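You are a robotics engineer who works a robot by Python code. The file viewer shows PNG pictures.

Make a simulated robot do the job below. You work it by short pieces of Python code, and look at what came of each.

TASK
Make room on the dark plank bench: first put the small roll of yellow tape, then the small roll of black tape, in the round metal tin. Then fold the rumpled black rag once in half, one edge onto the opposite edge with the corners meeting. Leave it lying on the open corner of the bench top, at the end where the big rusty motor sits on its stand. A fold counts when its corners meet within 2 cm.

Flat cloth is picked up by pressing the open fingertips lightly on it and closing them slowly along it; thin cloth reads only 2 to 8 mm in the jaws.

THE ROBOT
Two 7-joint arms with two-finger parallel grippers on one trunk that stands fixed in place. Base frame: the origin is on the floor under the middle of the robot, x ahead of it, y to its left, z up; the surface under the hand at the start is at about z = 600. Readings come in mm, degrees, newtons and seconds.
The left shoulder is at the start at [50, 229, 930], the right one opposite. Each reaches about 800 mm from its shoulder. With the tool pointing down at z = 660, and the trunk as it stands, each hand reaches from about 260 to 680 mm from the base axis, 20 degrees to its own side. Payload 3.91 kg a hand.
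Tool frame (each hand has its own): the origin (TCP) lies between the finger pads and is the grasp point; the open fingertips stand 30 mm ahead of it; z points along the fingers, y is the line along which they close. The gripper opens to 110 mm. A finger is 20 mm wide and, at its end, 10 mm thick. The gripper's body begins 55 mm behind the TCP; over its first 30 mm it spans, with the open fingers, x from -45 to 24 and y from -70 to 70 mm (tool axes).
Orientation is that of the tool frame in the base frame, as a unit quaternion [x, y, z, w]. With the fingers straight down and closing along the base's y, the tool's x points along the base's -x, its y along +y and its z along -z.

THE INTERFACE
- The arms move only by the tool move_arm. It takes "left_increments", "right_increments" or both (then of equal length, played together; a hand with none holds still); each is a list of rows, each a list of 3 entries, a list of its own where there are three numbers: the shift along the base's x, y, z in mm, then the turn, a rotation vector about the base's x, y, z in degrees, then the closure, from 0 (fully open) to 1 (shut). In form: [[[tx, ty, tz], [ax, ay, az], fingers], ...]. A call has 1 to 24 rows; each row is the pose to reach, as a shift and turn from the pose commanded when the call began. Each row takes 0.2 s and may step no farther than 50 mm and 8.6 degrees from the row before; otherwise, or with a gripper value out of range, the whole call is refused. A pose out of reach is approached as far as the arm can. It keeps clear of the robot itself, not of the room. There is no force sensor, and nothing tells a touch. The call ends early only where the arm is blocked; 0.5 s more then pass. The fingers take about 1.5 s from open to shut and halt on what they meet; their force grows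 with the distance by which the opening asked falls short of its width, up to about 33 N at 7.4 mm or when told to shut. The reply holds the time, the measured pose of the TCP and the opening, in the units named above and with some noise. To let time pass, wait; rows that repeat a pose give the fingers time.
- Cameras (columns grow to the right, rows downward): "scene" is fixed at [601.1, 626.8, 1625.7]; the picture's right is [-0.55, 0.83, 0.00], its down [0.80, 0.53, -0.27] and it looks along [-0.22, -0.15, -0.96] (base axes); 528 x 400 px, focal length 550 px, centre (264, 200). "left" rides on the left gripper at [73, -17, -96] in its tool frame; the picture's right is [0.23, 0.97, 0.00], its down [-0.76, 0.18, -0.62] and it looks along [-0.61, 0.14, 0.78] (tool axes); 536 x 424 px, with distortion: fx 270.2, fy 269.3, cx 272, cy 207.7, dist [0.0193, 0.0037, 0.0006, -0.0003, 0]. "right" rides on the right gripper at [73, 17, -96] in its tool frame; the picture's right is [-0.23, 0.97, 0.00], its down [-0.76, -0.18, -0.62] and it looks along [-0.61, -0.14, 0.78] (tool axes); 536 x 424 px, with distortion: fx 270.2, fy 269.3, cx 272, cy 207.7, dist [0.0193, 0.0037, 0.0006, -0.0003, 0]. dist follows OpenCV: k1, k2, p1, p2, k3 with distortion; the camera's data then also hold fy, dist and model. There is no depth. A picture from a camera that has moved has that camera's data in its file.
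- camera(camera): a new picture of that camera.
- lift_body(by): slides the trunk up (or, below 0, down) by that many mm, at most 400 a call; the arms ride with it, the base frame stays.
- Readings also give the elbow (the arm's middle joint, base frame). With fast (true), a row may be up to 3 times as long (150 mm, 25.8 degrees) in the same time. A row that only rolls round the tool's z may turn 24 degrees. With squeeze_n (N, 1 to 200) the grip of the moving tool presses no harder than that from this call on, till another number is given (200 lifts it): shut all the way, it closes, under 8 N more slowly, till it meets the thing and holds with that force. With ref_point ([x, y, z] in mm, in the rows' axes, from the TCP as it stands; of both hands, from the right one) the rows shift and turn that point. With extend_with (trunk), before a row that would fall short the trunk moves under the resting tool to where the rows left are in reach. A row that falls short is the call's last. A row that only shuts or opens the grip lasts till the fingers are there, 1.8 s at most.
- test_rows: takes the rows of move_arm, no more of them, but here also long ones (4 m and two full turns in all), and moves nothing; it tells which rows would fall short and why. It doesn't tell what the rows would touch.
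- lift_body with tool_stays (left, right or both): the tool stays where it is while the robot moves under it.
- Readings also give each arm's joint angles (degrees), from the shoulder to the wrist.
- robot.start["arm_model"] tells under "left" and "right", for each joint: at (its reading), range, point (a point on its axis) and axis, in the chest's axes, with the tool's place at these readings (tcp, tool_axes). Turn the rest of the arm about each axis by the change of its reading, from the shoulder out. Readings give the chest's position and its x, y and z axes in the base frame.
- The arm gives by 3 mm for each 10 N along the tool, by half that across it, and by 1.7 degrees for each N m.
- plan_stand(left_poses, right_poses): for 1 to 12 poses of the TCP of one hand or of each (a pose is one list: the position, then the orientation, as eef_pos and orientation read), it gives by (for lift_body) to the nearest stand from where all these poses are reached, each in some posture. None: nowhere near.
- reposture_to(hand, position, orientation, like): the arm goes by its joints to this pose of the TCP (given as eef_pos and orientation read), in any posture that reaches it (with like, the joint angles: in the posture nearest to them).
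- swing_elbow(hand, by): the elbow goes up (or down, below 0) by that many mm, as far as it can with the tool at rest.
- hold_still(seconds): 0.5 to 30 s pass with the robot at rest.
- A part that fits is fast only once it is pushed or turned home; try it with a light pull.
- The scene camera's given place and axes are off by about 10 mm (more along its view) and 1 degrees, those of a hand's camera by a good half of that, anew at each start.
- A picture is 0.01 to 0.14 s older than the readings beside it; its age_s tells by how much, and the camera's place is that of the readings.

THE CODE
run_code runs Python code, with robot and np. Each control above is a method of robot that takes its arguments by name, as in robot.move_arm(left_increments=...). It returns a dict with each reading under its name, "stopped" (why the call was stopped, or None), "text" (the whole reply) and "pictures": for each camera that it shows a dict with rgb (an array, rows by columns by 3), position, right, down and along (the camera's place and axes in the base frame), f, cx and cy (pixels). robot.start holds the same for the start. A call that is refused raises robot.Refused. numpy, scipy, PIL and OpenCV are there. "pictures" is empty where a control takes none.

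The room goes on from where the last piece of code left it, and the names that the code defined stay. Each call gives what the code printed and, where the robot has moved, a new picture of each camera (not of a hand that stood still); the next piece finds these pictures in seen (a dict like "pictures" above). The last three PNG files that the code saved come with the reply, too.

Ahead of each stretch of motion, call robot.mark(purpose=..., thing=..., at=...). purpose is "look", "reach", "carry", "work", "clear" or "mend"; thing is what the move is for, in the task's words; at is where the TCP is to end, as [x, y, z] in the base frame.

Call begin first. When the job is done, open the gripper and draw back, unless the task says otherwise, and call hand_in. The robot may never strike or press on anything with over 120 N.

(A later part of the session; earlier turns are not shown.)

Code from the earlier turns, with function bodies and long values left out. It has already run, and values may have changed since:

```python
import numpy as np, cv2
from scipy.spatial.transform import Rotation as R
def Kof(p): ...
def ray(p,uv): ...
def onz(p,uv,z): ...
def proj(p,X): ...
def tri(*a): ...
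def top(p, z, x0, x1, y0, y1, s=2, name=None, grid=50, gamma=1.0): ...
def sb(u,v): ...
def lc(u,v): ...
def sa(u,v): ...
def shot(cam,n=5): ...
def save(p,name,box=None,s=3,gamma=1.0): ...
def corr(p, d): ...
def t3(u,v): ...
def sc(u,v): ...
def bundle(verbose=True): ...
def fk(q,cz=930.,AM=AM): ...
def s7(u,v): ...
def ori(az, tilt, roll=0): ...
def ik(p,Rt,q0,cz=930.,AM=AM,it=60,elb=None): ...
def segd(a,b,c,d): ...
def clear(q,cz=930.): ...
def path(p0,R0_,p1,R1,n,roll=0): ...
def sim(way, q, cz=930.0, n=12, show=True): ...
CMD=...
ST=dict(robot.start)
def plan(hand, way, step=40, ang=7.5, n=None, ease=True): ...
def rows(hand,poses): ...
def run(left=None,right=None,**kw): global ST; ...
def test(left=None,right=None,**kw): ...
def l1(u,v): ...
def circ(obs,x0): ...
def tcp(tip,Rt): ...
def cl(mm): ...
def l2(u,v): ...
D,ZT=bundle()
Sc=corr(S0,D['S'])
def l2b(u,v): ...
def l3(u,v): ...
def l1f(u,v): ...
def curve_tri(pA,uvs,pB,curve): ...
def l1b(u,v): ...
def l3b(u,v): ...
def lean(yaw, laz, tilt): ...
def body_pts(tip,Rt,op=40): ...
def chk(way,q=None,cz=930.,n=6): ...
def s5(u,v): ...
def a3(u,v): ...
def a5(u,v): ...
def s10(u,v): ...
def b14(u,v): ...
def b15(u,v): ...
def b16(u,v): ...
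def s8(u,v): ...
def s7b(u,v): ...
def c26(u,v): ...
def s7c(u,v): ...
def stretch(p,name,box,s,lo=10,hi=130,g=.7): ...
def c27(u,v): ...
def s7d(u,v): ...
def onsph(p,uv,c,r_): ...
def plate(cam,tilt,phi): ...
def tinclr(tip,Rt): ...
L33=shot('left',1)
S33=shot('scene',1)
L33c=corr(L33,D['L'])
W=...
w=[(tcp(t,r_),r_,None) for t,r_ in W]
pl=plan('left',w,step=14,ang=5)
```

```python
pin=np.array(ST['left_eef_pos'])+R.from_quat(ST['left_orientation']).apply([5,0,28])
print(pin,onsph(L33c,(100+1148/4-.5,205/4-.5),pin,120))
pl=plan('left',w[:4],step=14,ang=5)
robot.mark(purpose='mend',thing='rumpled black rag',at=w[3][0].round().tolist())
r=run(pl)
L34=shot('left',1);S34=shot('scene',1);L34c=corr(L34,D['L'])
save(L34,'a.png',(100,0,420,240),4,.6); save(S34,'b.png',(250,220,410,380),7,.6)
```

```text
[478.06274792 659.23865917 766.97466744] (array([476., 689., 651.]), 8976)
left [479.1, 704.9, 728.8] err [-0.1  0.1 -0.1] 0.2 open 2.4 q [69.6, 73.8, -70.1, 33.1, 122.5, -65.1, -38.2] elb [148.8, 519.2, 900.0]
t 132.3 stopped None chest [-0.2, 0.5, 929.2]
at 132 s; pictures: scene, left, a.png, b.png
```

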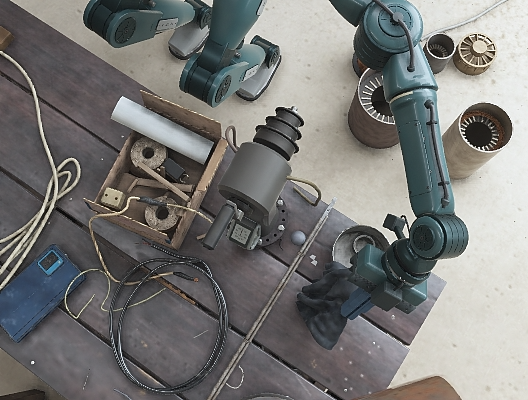

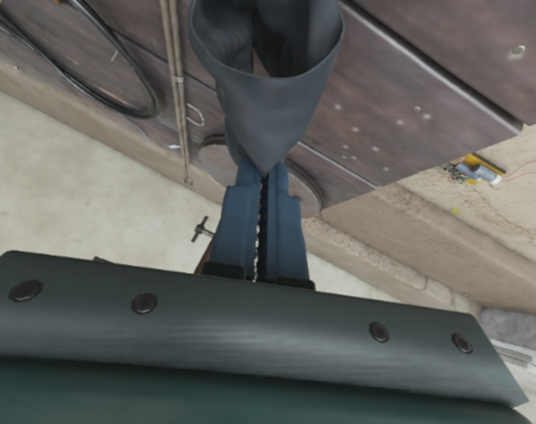

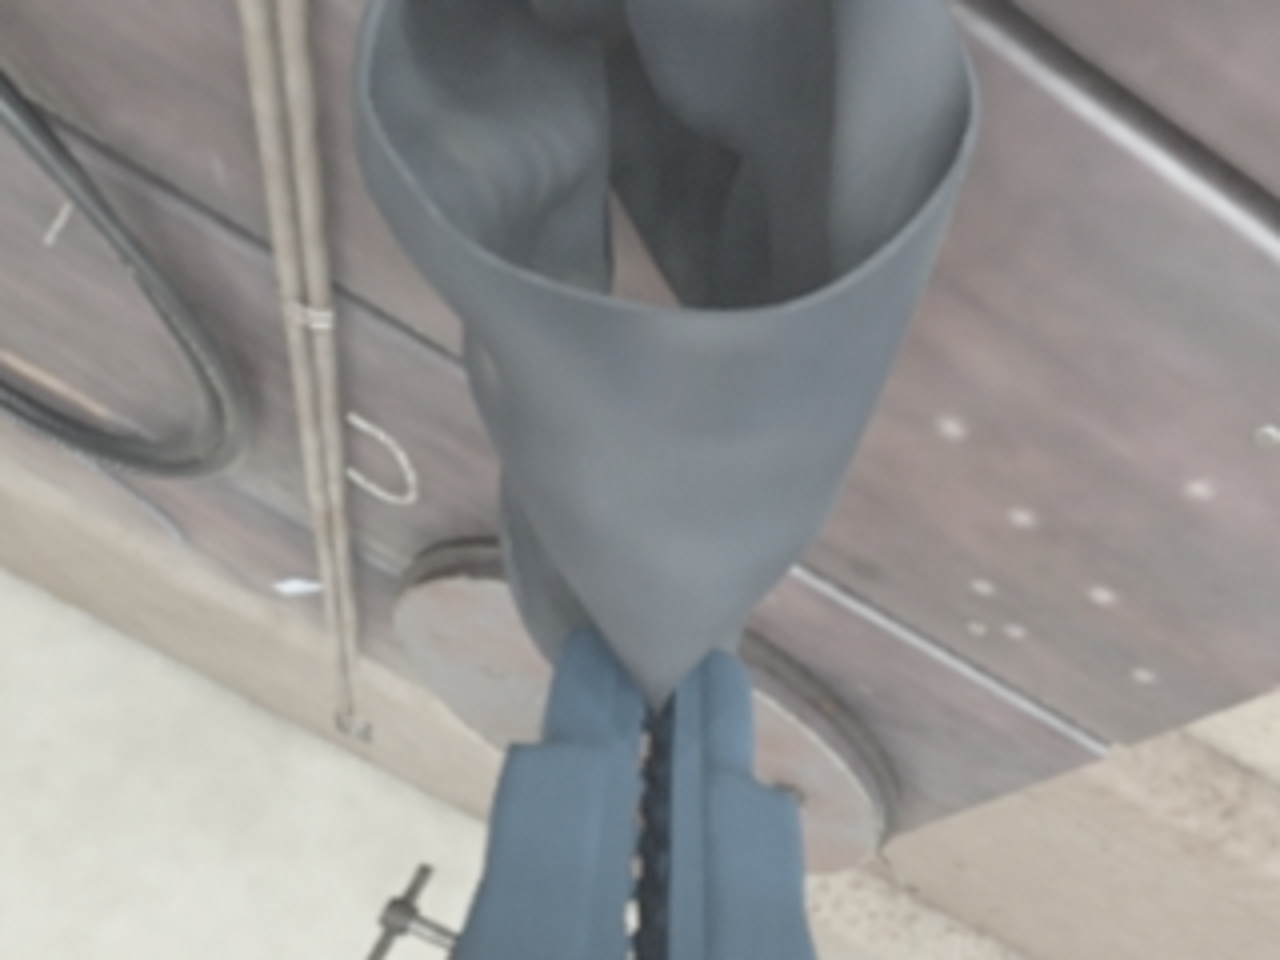

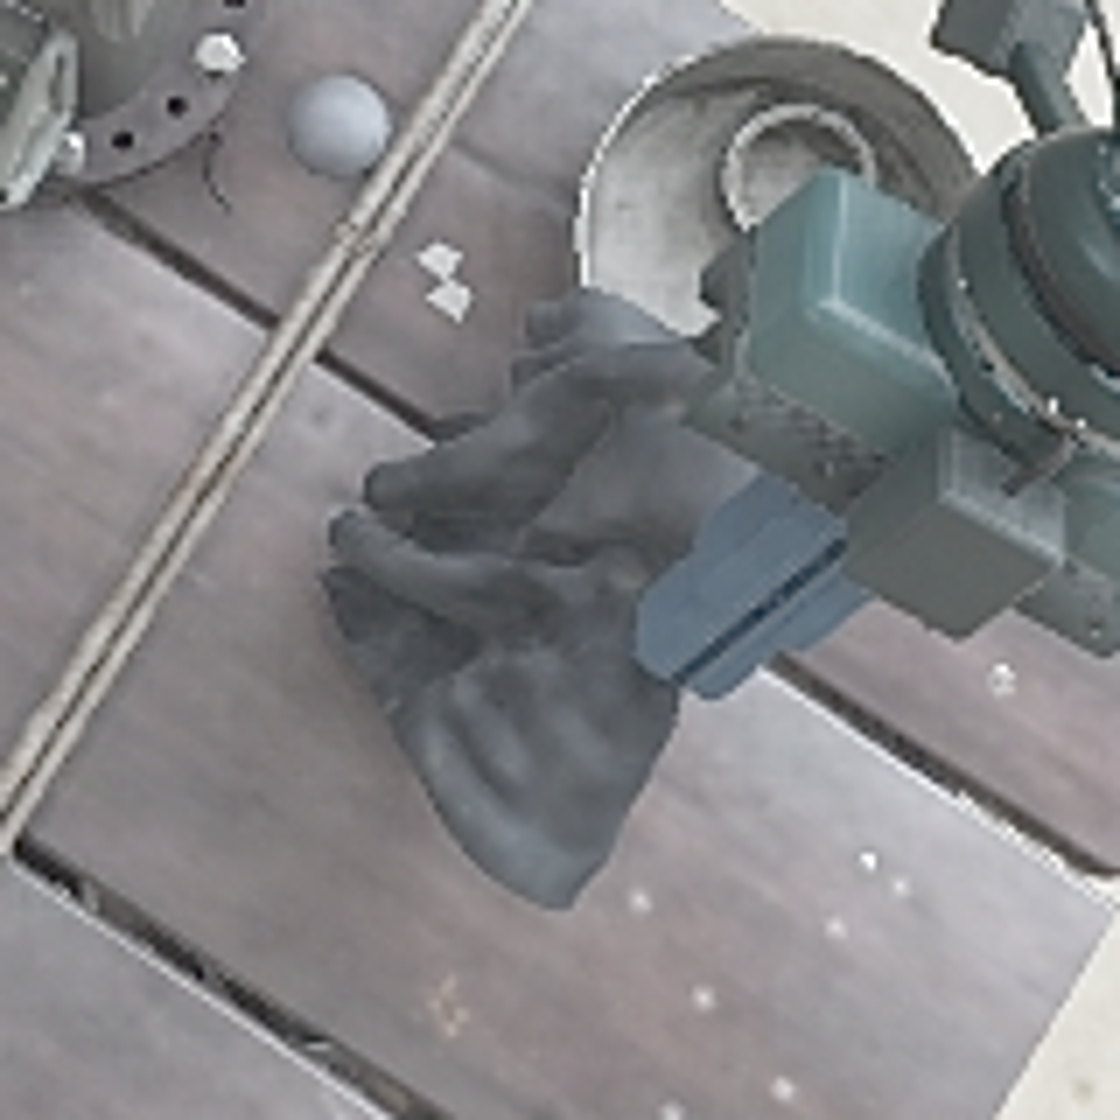

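```python
print(W)
print(CMD['left'])
s=shot('scene',4); l=shot('left',3)
save(s,'s.png',(230,130,430,300),5,0.6)
save(l,'l.png',(0,0,536,424),2,0.6)
```

```text
[((492, 632, 752), Rotation.from_matrix(array([[-0.76570141, -0.09313554,  0.63641741],
                            [-0.35520173,  0.8861255 , -0.29767992],
                            [-0.53622111, -0.4539905 , -0.71158945]]))), ((494, 630, 722), Rotation.from_matrix(array([[-0.76570141, -0.09313554,  0.63641741],
                            [-0.35520173,  0.8861255 , -0.29767992],
                            [-0.53622111, -0.4539905 , -0.71158945]]))), ((496, 660, 716), Rotation.from_matrix(array([[-0.768674  , -0.0954915 ,  0.63247265],
                            [-0.32691943,  0.90854096, -0.26014805],
                            [-0.54978538, -0.40673664, -0.72958984]]))), ((498, 700, 706), Rotation.from_matrix(array([[-0.77123924, -0.11654423,  0.62578549],
                            [-0.27197134,  0.94917661, -0.15841516],
                            [-0.57551857, -0.2923717 , -0.76373894]]))), ((500, 738, 680), Rotation.from_matrix(array([[-0.78210831, -0.1384107 ,  0.60757639],
                            [-0.17344318,  0.98484328,  0.00108874],
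                            [-0.59851822, -0.10452846, -0.7942605 ]]))), ((502, 765, 646), Rotation.from_matrix(array([[-0.80707061, -0.15583918,  0.56951837],
                            [-0.07595999,  0.98392989,  0.16159225],
                            [-0.58554855,  0.08715574, -0.80593844]])))]
[array([479.22643545, 704.75245486, 728.9121681 ]), Rotation.from_matrix(array([[-0.77123924, -0.11654423,  0.62578549],
                            [-0.27197134,  0.94917661, -0.15841516],
                            [-0.57551857, -0.2923717 , -0.76373894]])), 1.0]
at 132 s; pictures: s.png, l.png
```

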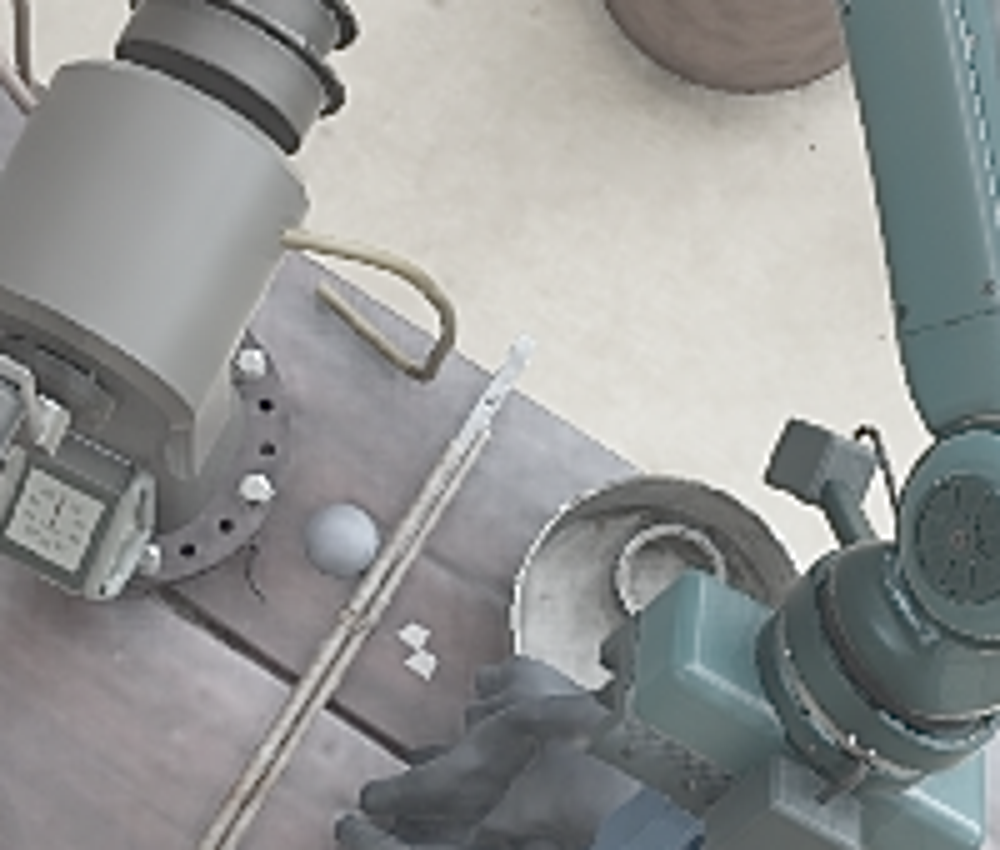

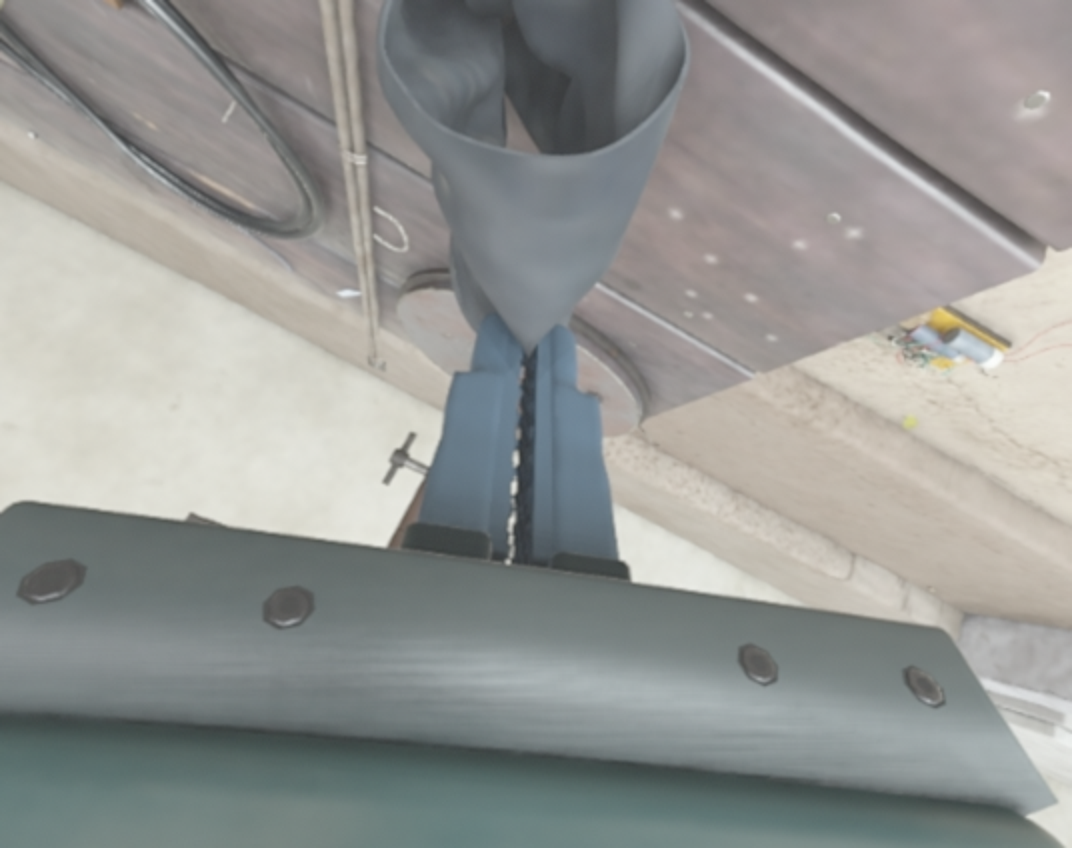

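```python
s=shot('scene',6)
stretch(s,'s.png',(270,230,400,360),8,10,150,.7)
Sc=corr(s,D['S'])
top(Sc,612,380,620,570,840,4,'t.png',gamma=.6)
way=[((500,738,680),plate(188,37,-6)),((502,765,646),plate(189,36,5)),((502,778,618),plate(190,35,14))]
chk(way)
for t_,r_ in way: print(tinclr(t_,r_))
```

```text
[500 738 680] q [ 69.  70. -72.  25. 118. -59. -45.] e 0.0 elb [170. 513. 891.] wr [366. 738. 855.] clr [144, 127, 180] body 112 lowz 712.0
[502 765 646] q [ 67.  66. -74.  21. 114. -49. -49.] e 0.0 elb [186. 503. 878.] wr [377. 729. 823.] clr [123, 108, 171] body 124 lowz 677.0
[502 778 618] q [ 64.  65. -78.  24. 109. -39. -45.] e 0.0 elb [185. 502. 867.] wr [385. 713. 793.] clr [124, 100, 152] body 128 lowz 645.0
(78, 721)
(46, 688)
(16, 656)
at 132 s; pictures: s.png, t.png
```

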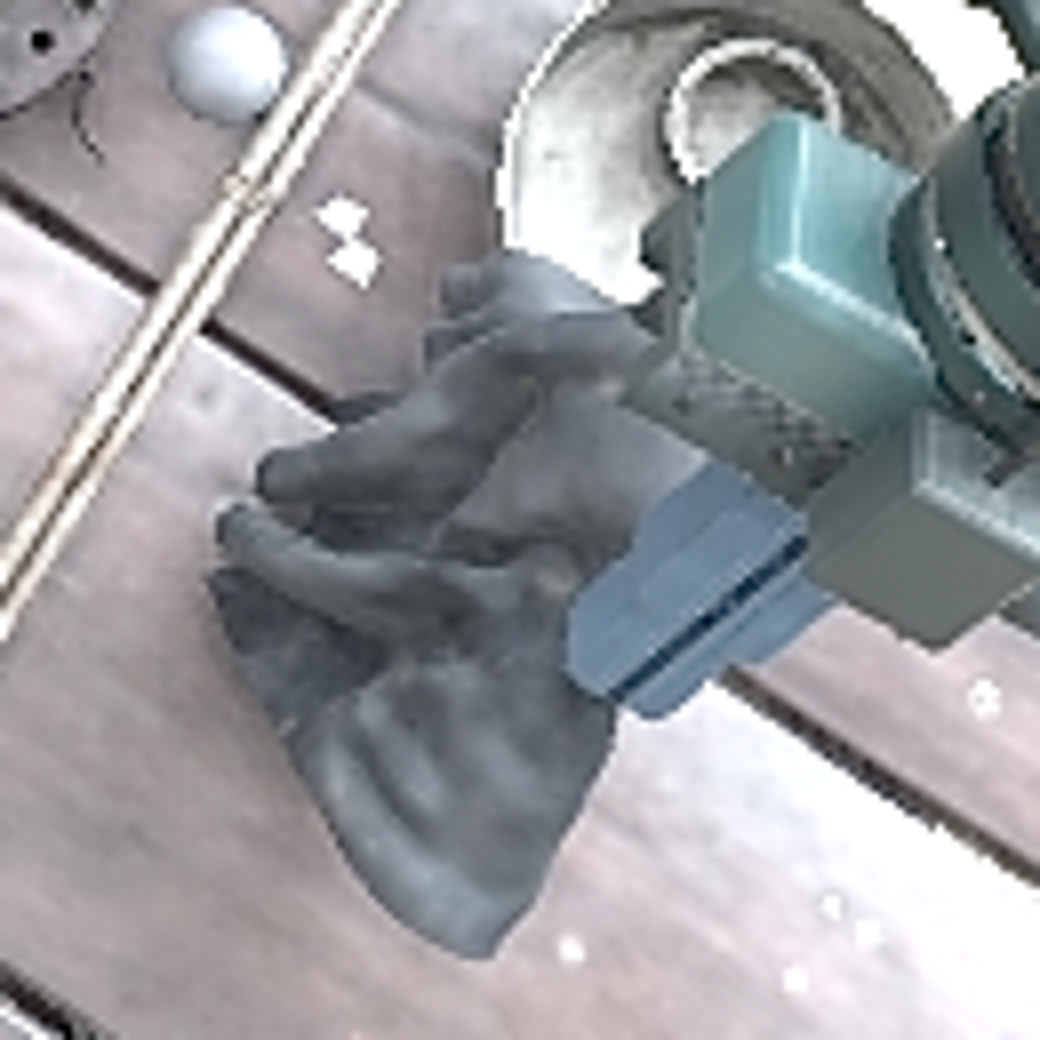

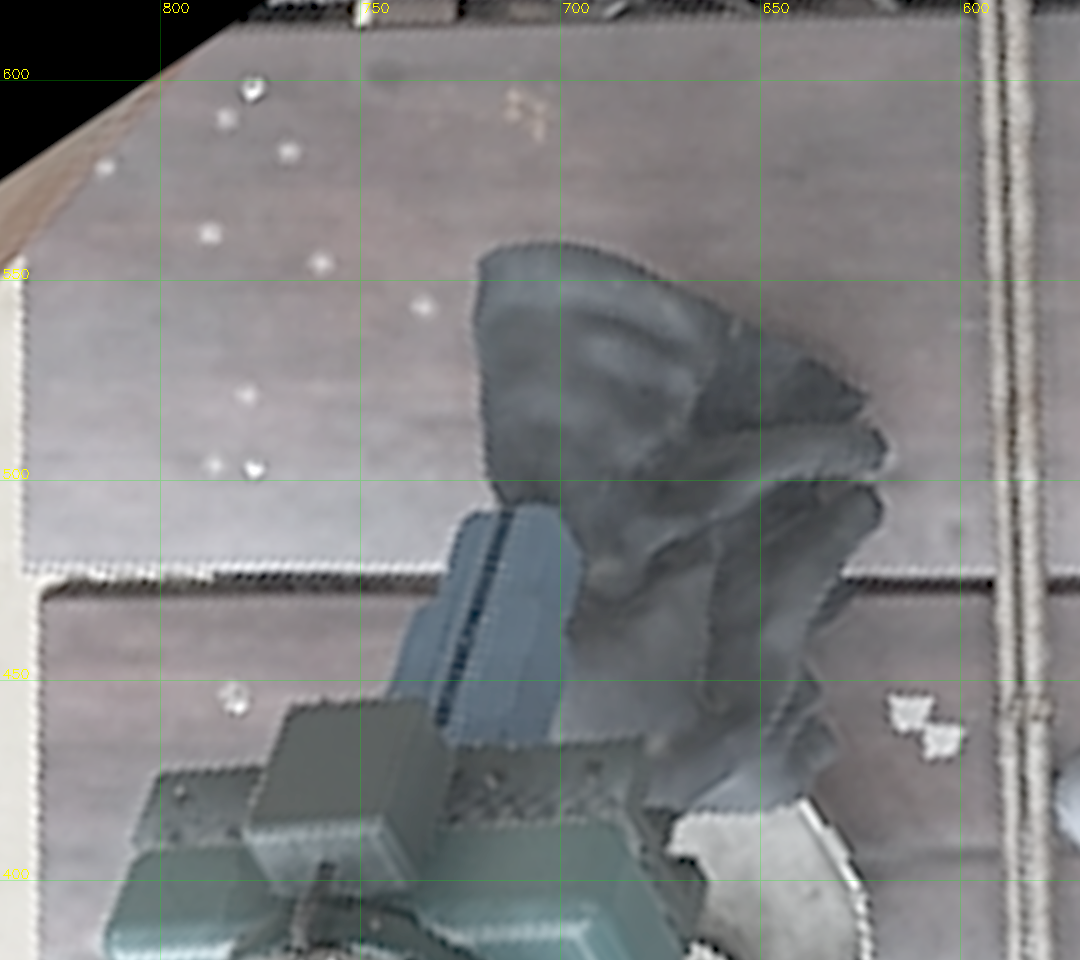

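```python
for tip,c,ti,ph in [((512,772,618),190,38,14),((515,770,618),190,40,14),((515,770,618),195,40,14),((515,770,618),200,40,14),((520,768,618),200,42,14),((520,768,618),195,42,18),((515,775,616),195,38,20),((515,775,616),190,38,22)]:
    way=[((506,738,680),plate(188,37,-6)),((tip[0]-2,760,646),plate(c,ti,5)),(tip,plate(c,ti,ph))]
    print(tip,c,ti,ph,tinclr(*way[-1])); chk(way[1:])
```

```text
(512, 772, 618) 190 38 14 (12, 651)
[510 760 646] q [ 65.  68. -74.  27. 115. -45. -45.] e 0.0 elb [176. 508. 878.] wr [379. 722. 819.] clr [135, 115, 163] body 121 lowz 672.0
[512 772 618] q [ 62.  66. -77.  28. 111. -36. -44.] e 0.0 elb [179. 504. 866.] wr [386. 707. 786.] clr [130, 98, 145] body 126 lowz 638.0
(515, 770, 618) 190 40 14 (7, 647)
[513 760 646] q [ 63.  68. -73.  28. 117. -43. -47.] e 0.0 elb [172. 510. 876.] wr [376. 721. 814.] clr [139, 117, 162] body 121 lowz 667.0
[515 770 618] q [ 60.  67. -76.  30. 113. -33. -45.] e 0.0 elb [173. 507. 865.] wr [383. 705. 782.] clr [136, 99, 142] body 125 lowz 633.0
(515, 770, 618) 195 40 14 (11, 647)
[513 760 646] q [ 64.  71. -76.  35. 111. -39. -34.] e 0.0 elb [161. 515. 881.] wr [380. 709. 814.] clr [152, 114, 150] body 115 lowz 667.0
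[515 770 618] q [ 62.  68. -80.  35. 105. -31. -30.] e 0.0 elb [169. 510. 870.] wr [389. 694. 782.] clr [142, 93, 132] body 119 lowz 633.0
(515, 770, 618) 200 40 14 (21, 647)
[513 760 646] q [ 65.  72. -79.  39. 105. -36. -21.] e 0.0 elb [155. 518. 885.] wr [385. 698. 814.] clr [158, 108, 139] body 101 lowz 667.0
[515 770 618] q [ 64.  69. -84.  38.  95. -29. -15.] e 0.0 elb [168. 511. 874.] wr [396. 683. 782.] clr [143, 85, 123] body 106 lowz 633.0
(520, 768, 618) 200 42 14 (21, 642)
[518 760 646] q [ 64.  72. -79.  40. 106. -34. -22.] e 0.0 elb [154. 518. 883.] wr [385. 696. 809.] clr [159, 106, 137] body 102 lowz 661.0
[520 768 618] q [ 63.  69. -84.  39.  96. -27. -15.] e 0.0 elb [166. 511. 873.] wr [395. 680. 777.] clr [145, 84, 120] body 105 lowz 628.0
(520, 768, 618) 195 42 18 (12, 639)
[518 760 646] q [ 63.  71. -75.  35. 113. -37. -36.] e 0.0 elb [160. 515. 879.] wr [380. 708. 809.] clr [152, 113, 148] body 115 lowz 661.0
[520 768 618] q [ 62.  70. -84.  40.  97. -25. -22.] e 0.0 elb [163. 513. 873.] wr [391. 681. 773.] clr [149, 86, 119] body 116 lowz 625.0
(515, 775, 616) 195 38 20 (11, 642)
[513 760 646] q [ 66.  69. -77.  32. 110. -42. -34.] e 0.0 elb [169. 512. 881.] wr [386. 710. 819.] clr [143, 110, 152] body 115 lowz 672.0
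[515 775 616] q [ 65.  68. -86.  36.  94. -29. -21.] e 0.0 elb [173. 508. 873.] wr [400. 683. 779.] clr [137, 82, 123] body 119 lowz 631.0
(515, 775, 616) 190 38 22 (7, 639)
[513 760 646] q [ 66.  66. -74.  25. 115. -46. -46.] e 0.0 elb [182. 505. 877.] wr [382. 722. 819.] clr [128, 110, 163] body 122 lowz 672.0
[515 775 616] q [ 63.  68. -84.  36.  99. -28. -31.] e 0.0 elb [170. 509. 871.] wr [393. 688. 777.] clr [141, 87, 126] body 125 lowz 630.0
at 132 s; pictures: none, as the robot has not moved
```

```python
way=[((506,738,680),plate(191,37,-6)),((513,761,646),plate(195,38,5)),((516,772,621),plate(198,38,12))]
chk(way); print([tinclr(*w_) for w_ in way])
pl=plan('left',[(tcp(t_,r_),r_,None) for t_,r_ in way],step=16,ang=4)
print(len(pl)); print(test(pl))
robot.mark(purpose='work',thing='rumpled black rag',at=[float(v) for v in pl[-1][0].round()])
r=run(left=pl)
s=shot('scene',6); Sc=corr(s,D['S'])
top(Sc,612,380,620,570,840,4,'t.png',gamma=.6)
l=shot('left',3); save(l,'l.png',(0,0,536,424),2,0.6)
```

```text
[506 738 680] q [ 69.  70. -73.  28. 116. -56. -40.] e 0.0 elb [168. 514. 892.] wr [373. 731. 855.] clr [147, 126, 175] body 112 lowz 712.0
[513 761 646] q [ 66.  69. -77.  31. 110. -42. -34.] e 0.0 elb [171. 511. 881.] wr [386. 711. 819.] clr [141, 110, 153] body 116 lowz 672.0
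[516 772 621] q [ 65.  66. -81.  31. 103. -35. -27.] e 0.0 elb [181. 504. 871.] wr [398. 696. 791.] clr [128, 89, 137] body 114 lowz 642.0
[(80, 721), (43, 684), (19, 656)]
9
every row is in reach
None
left [499.4, 762.0, 643.7] err [-0.6  0.4 -0.4] 0.2 open 2.4 q [63.5, 66.1, -78.5, 30.4, 101.5, -35.2, -27.2] elb [180.8, 502.3, 867.2]
t 134.5 stopped None chest [-0.2, 0.5, 929.2]
at 135 s; pictures: scene, left, t.png, l.png
```

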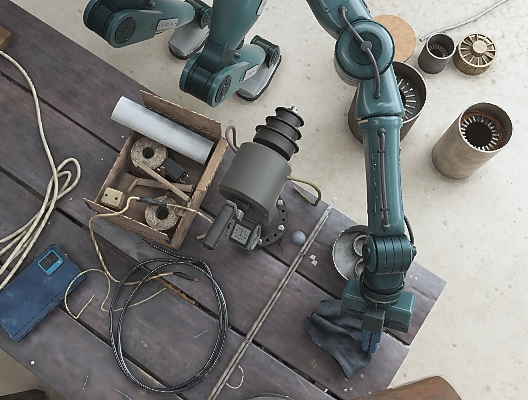

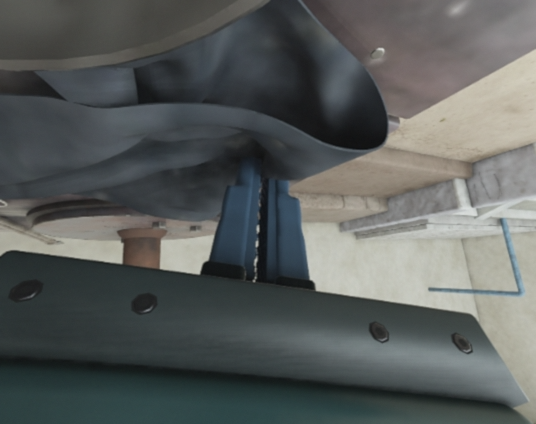

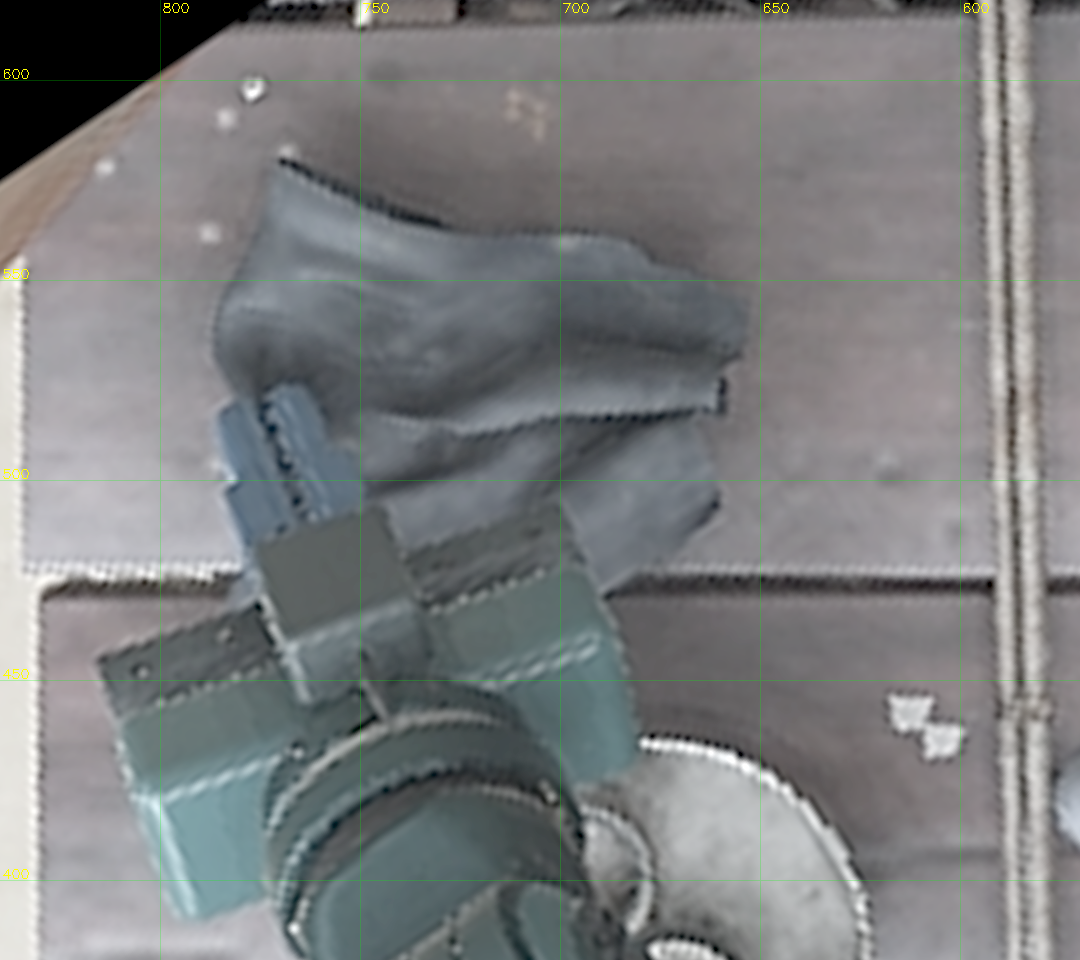

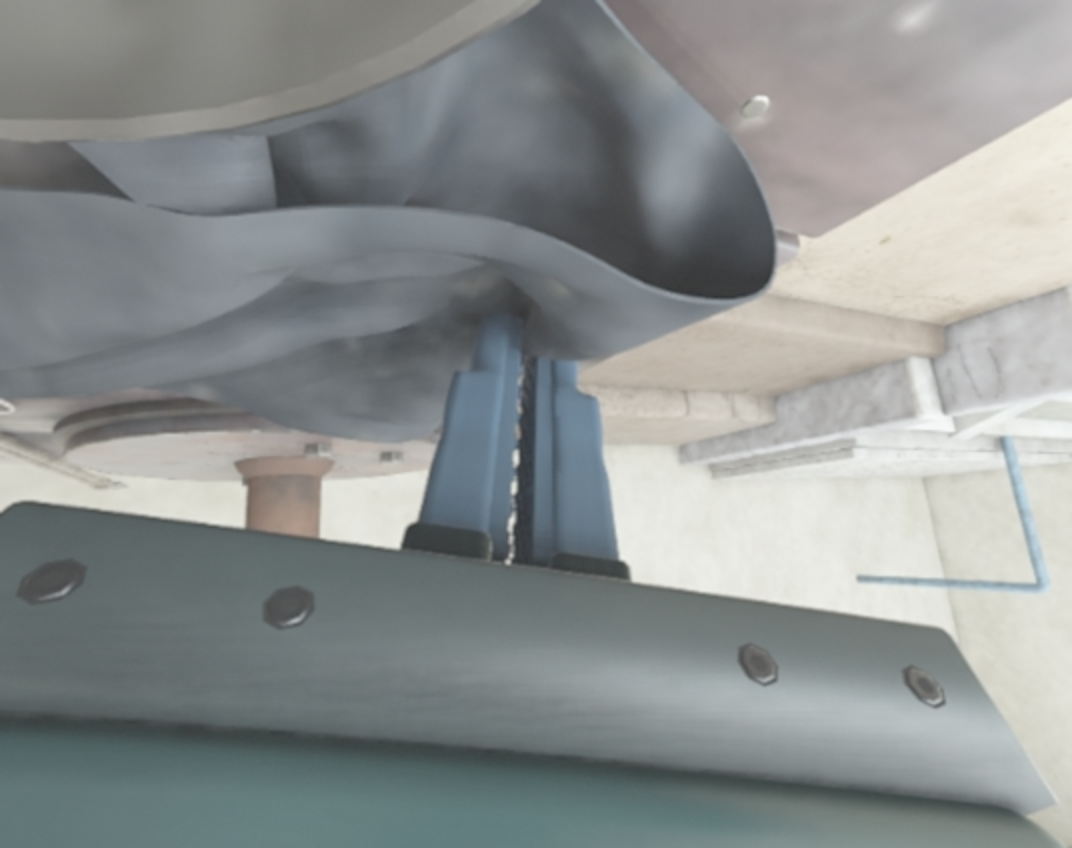

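```python
s=shot('scene',10)
stretch(s,'s.png',(285,280,400,390),9,10,130,.7)
l=shot('left',4); stretch(l,'l.png',(0,0,420,240),3,10,150,.7)
Lc=corr(l,D['L']); print(Lc['position'])
```

```text
[390.34976985 709.72050171 671.37487215]
at 135 s; pictures: s.png, l.png
```

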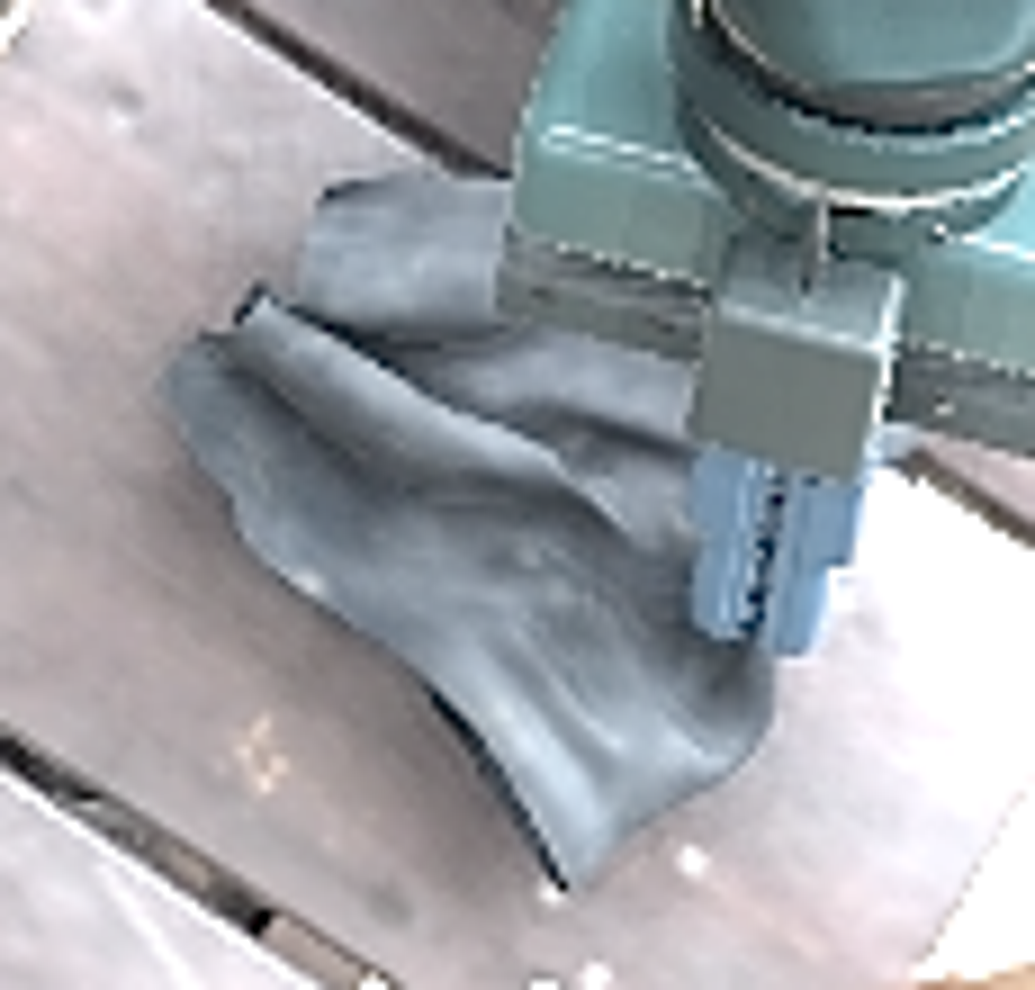

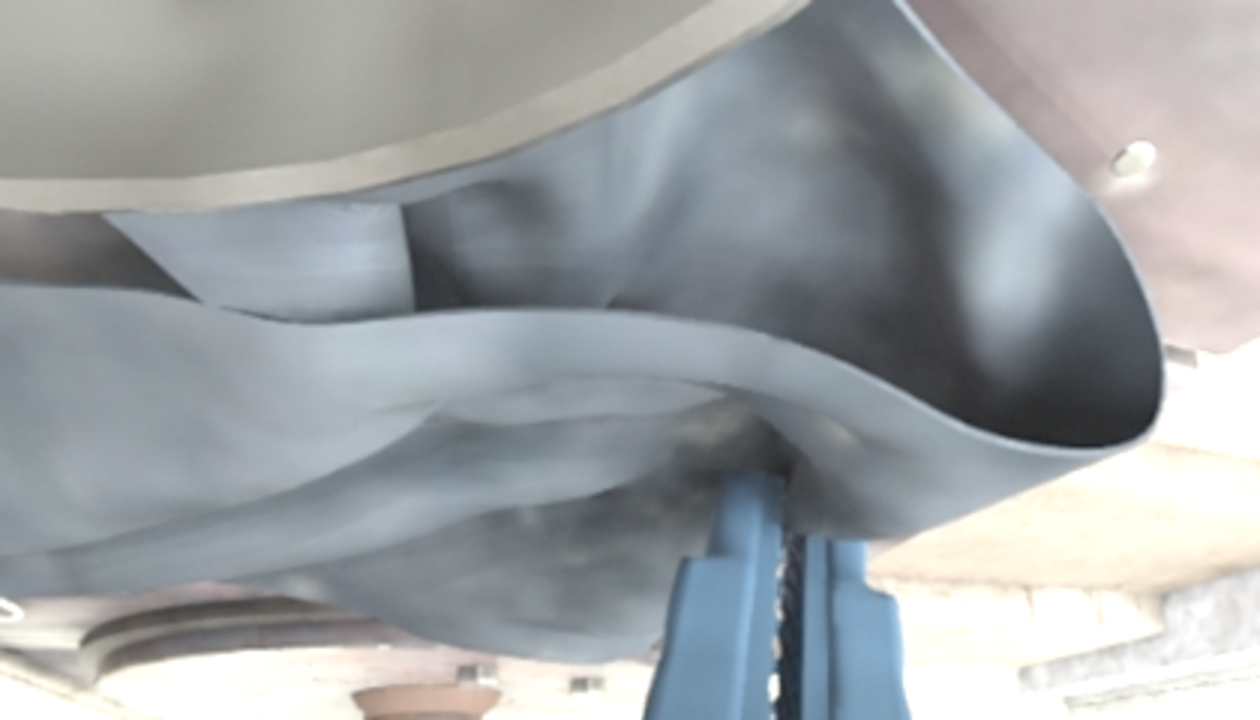

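```python
for uv in [(35,72),(67,100),(133,69),(137,102),(300,0),(365,66),(387,125),(372,148),(0,95)]:
    print(uv,[onz(Lc,uv,z).round() for z in (605,615,630)])
top(Lc,606,400,600,620,820,5,'t.png',gamma=.6)
```

```text
(35, 72) [array([493., 682., 605.]), array([478., 686., 615.]), array([455., 693., 630.])]
(67, 100) [array([507., 688., 605.]), array([489., 692., 615.]), array([463., 696., 630.])]
(133, 69) [array([479., 710., 605.]), array([466., 710., 615.]), array([446., 710., 630.])]
(137, 102) [array([498., 711., 605.]), array([482., 711., 615.]), array([458., 711., 630.])]
(300, 0) [array([436., 747., 605.]), array([429., 741., 615.]), array([419., 733., 630.])]
(365, 66) [array([446., 781., 605.]), array([438., 770., 615.]), array([425., 754., 630.])]
(387, 125) [array([473., 825., 605.]), array([461., 808., 615.]), array([442., 782., 630.])]
(372, 148) [array([497., 840., 605.]), array([481., 821., 615.]), array([457., 791., 630.])]
(0, 95) [array([513., 669., 605.]), array([494., 675., 615.]), array([467., 684., 630.])]
at 135 s; pictures: t.png
```

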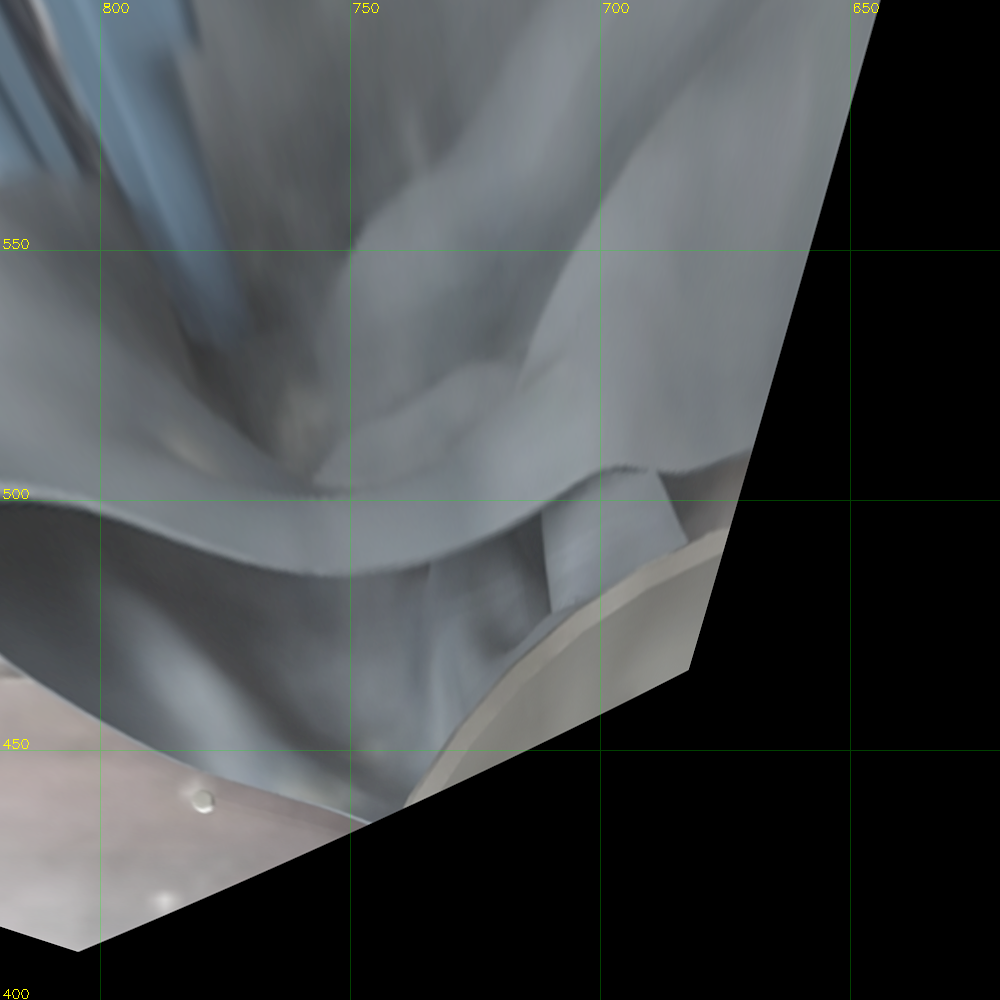

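```python
for tip,c,ti,ph in [((516,792,618),198,38,18),((516,792,618),198,40,18),((516,792,618),203,38,16),((520,792,618),203,40,16),((510,794,618),195,38,18),((510,794,618),190,38,22),((516,796,618),200,40,18)]:
    way=[(tip,plate(c,ti,ph))]
    print(tip,c,ti,ph,tinclr(*way[-1])); chk(way)
    pl=plan('left',[(tcp(t_,r_),r_,None) for t_,r_ in way],step=8,ang=3); test(pl)
```

```text
(516, 792, 618) 198 38 18 (10, 647)
[516 792 618] q [ 64.  61. -79.  22.  99. -33. -32.] e 0.0 elb [201. 492. 861.] wr [404. 699. 783.] clr [106, 78, 140] body 129 lowz 635.0
every row is in reach
(516, 792, 618) 198 40 18 (7, 644)
[516 792 618] q [ 63.  63. -79.  25. 100. -30. -31.] e 0.0 elb [190. 498. 862.] wr [398. 699. 778.] clr [117, 83, 138] body 130 lowz 630.0
every row is in reach
(516, 792, 618) 203 38 16 (12, 649)
[516 792 618] q [ 66.  61. -82.  22.  96. -34. -23.] e 0.0 elb [205. 490. 863.] wr [410. 695. 785.] clr [102, 72, 138] body 119 lowz 636.0
every row is in reach
(520, 792, 618) 203 40 16 (7, 645)
[520 792 618] q [ 65.  61. -81.  23.  97. -31. -23.] e 0.0 elb [201. 492. 861.] wr [408. 694. 780.] clr [106, 73, 136] body 120 lowz 631.0
every row is in reach
(510, 794, 618) 195 38 18 (8, 647)
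[510 794 618] q [ 63.  62. -76.  22. 103. -34. -39.] e 0.0 elb [195. 495. 861.] wr [393. 707. 783.] clr [112, 87, 146] body 139 lowz 635.0
every row is in reach
(510, 794, 618) 190 38 22 (5, 641)
[510 794 618] q [ 61.  64. -76.  25. 104. -31. -45.] e 0.0 elb [186. 500. 860.] wr [388. 707. 779.] clr [123, 92, 144] body 138 lowz 632.0
every row is in reach
(516, 796, 618) 200 40 18 (6, 644)
[516 796 618] q [ 63.  62. -80.  23.  99. -30. -29.] e 0.0 elb [197. 494. 860.] wr [401. 699. 778.] clr [110, 79, 139] body 129 lowz 630.0
every row is in reach
at 135 s; pictures: scene
```

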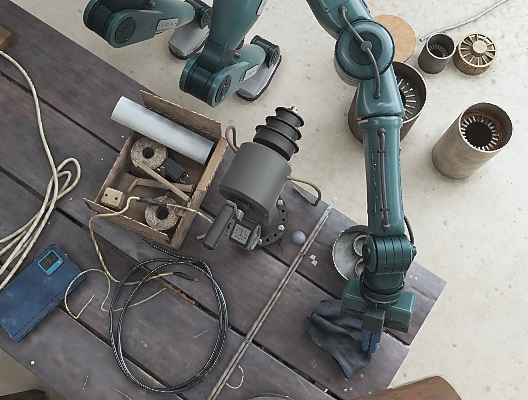

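```python
q0=np.array(ST['left_joint angles'],float)
res=[]
for tip in [(514,790,621)]:
  for c in (192,196,200,204):
    for ti in (30,33,36,38):
      for ph in (12,15,18,21):
        Rt=plate(c,ti,ph); 
        t_,Rm,P,A=fk(q0,930.)
        wr=np.array(tip)-Rt.apply([0,0,1])*np.linalg.norm(P[5]-(t_+30*Rm[:,2]))
        d=np.linalg.norm(wr-np.array([50,229,930]))
        res.append((tinclr(tip,Rt)[0],c,ti,ph,round(d)))
print(np.linalg.norm(P[5]-np.array([50,229,930])))
res.sort(reverse=True)
print([r_ for r_ in res if r_[4]<=612][:20])
```

```text
599.1095037067923
[(27, 204, 33, 18, 610), (26, 204, 33, 21, 607), (24, 200, 33, 21, 607), (24, 200, 33, 18, 611), (23, 196, 33, 18, 612), (22, 196, 33, 21, 608), (21, 204, 36, 21, 601), (21, 204, 36, 18, 604), (21, 204, 36, 15, 608), (21, 204, 36, 12, 611), (20, 192, 33, 21, 609), (18, 200, 36, 18, 605), (18, 200, 36, 15, 609), (17, 204, 38, 21, 598), (17, 204, 38, 18, 601), (17, 200, 36, 21, 602), (17, 196, 36, 18, 607), (17, 196, 36, 15, 612), (16, 204, 38, 15, 604), (16, 204, 38, 12, 608)]
at 135 s; pictures: none, as the robot has not moved
```

```python
way=[((515,790,621),plate(199,34,18))]
chk(way); print([tinclr(*w_) for w_ in way])
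pl=plan('left',[(tcp(t_,r_),r_,None) for t_,r_ in way],step=6,ang=2.5)
print(len(pl)); test(pl)
robot.mark(purpose='work',thing='rumpled black rag',at=[float(v) for v in pl[-1][0].round()])
r=run(left=pl)
s=shot('scene',8); Sc=corr(s,D['S'])
top(Sc,612,380,620,600,840,4,'t.png',gamma=.6)
l=shot('left',4); save(l,'l.png',(0,0,536,424),2,0.6); Lc=corr(l,D['L'])
top(Lc,606,400,600,620,820,5,'t2.png',gamma=.6)
```

```text
[515 790 621] q [ 68.  58. -81.  16.  97. -38. -30.] e 0.0 elb [220. 480. 864.] wr [417. 697. 794.] clr [85, 65, 142] body 122 lowz 648.0
[(22, 654)]
4
every row is in reach
left [500.7, 778.0, 645.2] err [-0.9  0.7  0.5] 0.2 open 2.4 q [67.8, 58.0, -80.6, 16.2, 96.1, -38.5, -30.2] elb [221.0, 484.3, 863.1]
t 135.9 stopped None chest [-0.3, 0.5, 929.2]
at 136 s; pictures: scene, left, t.png, l.png, t2.png
```

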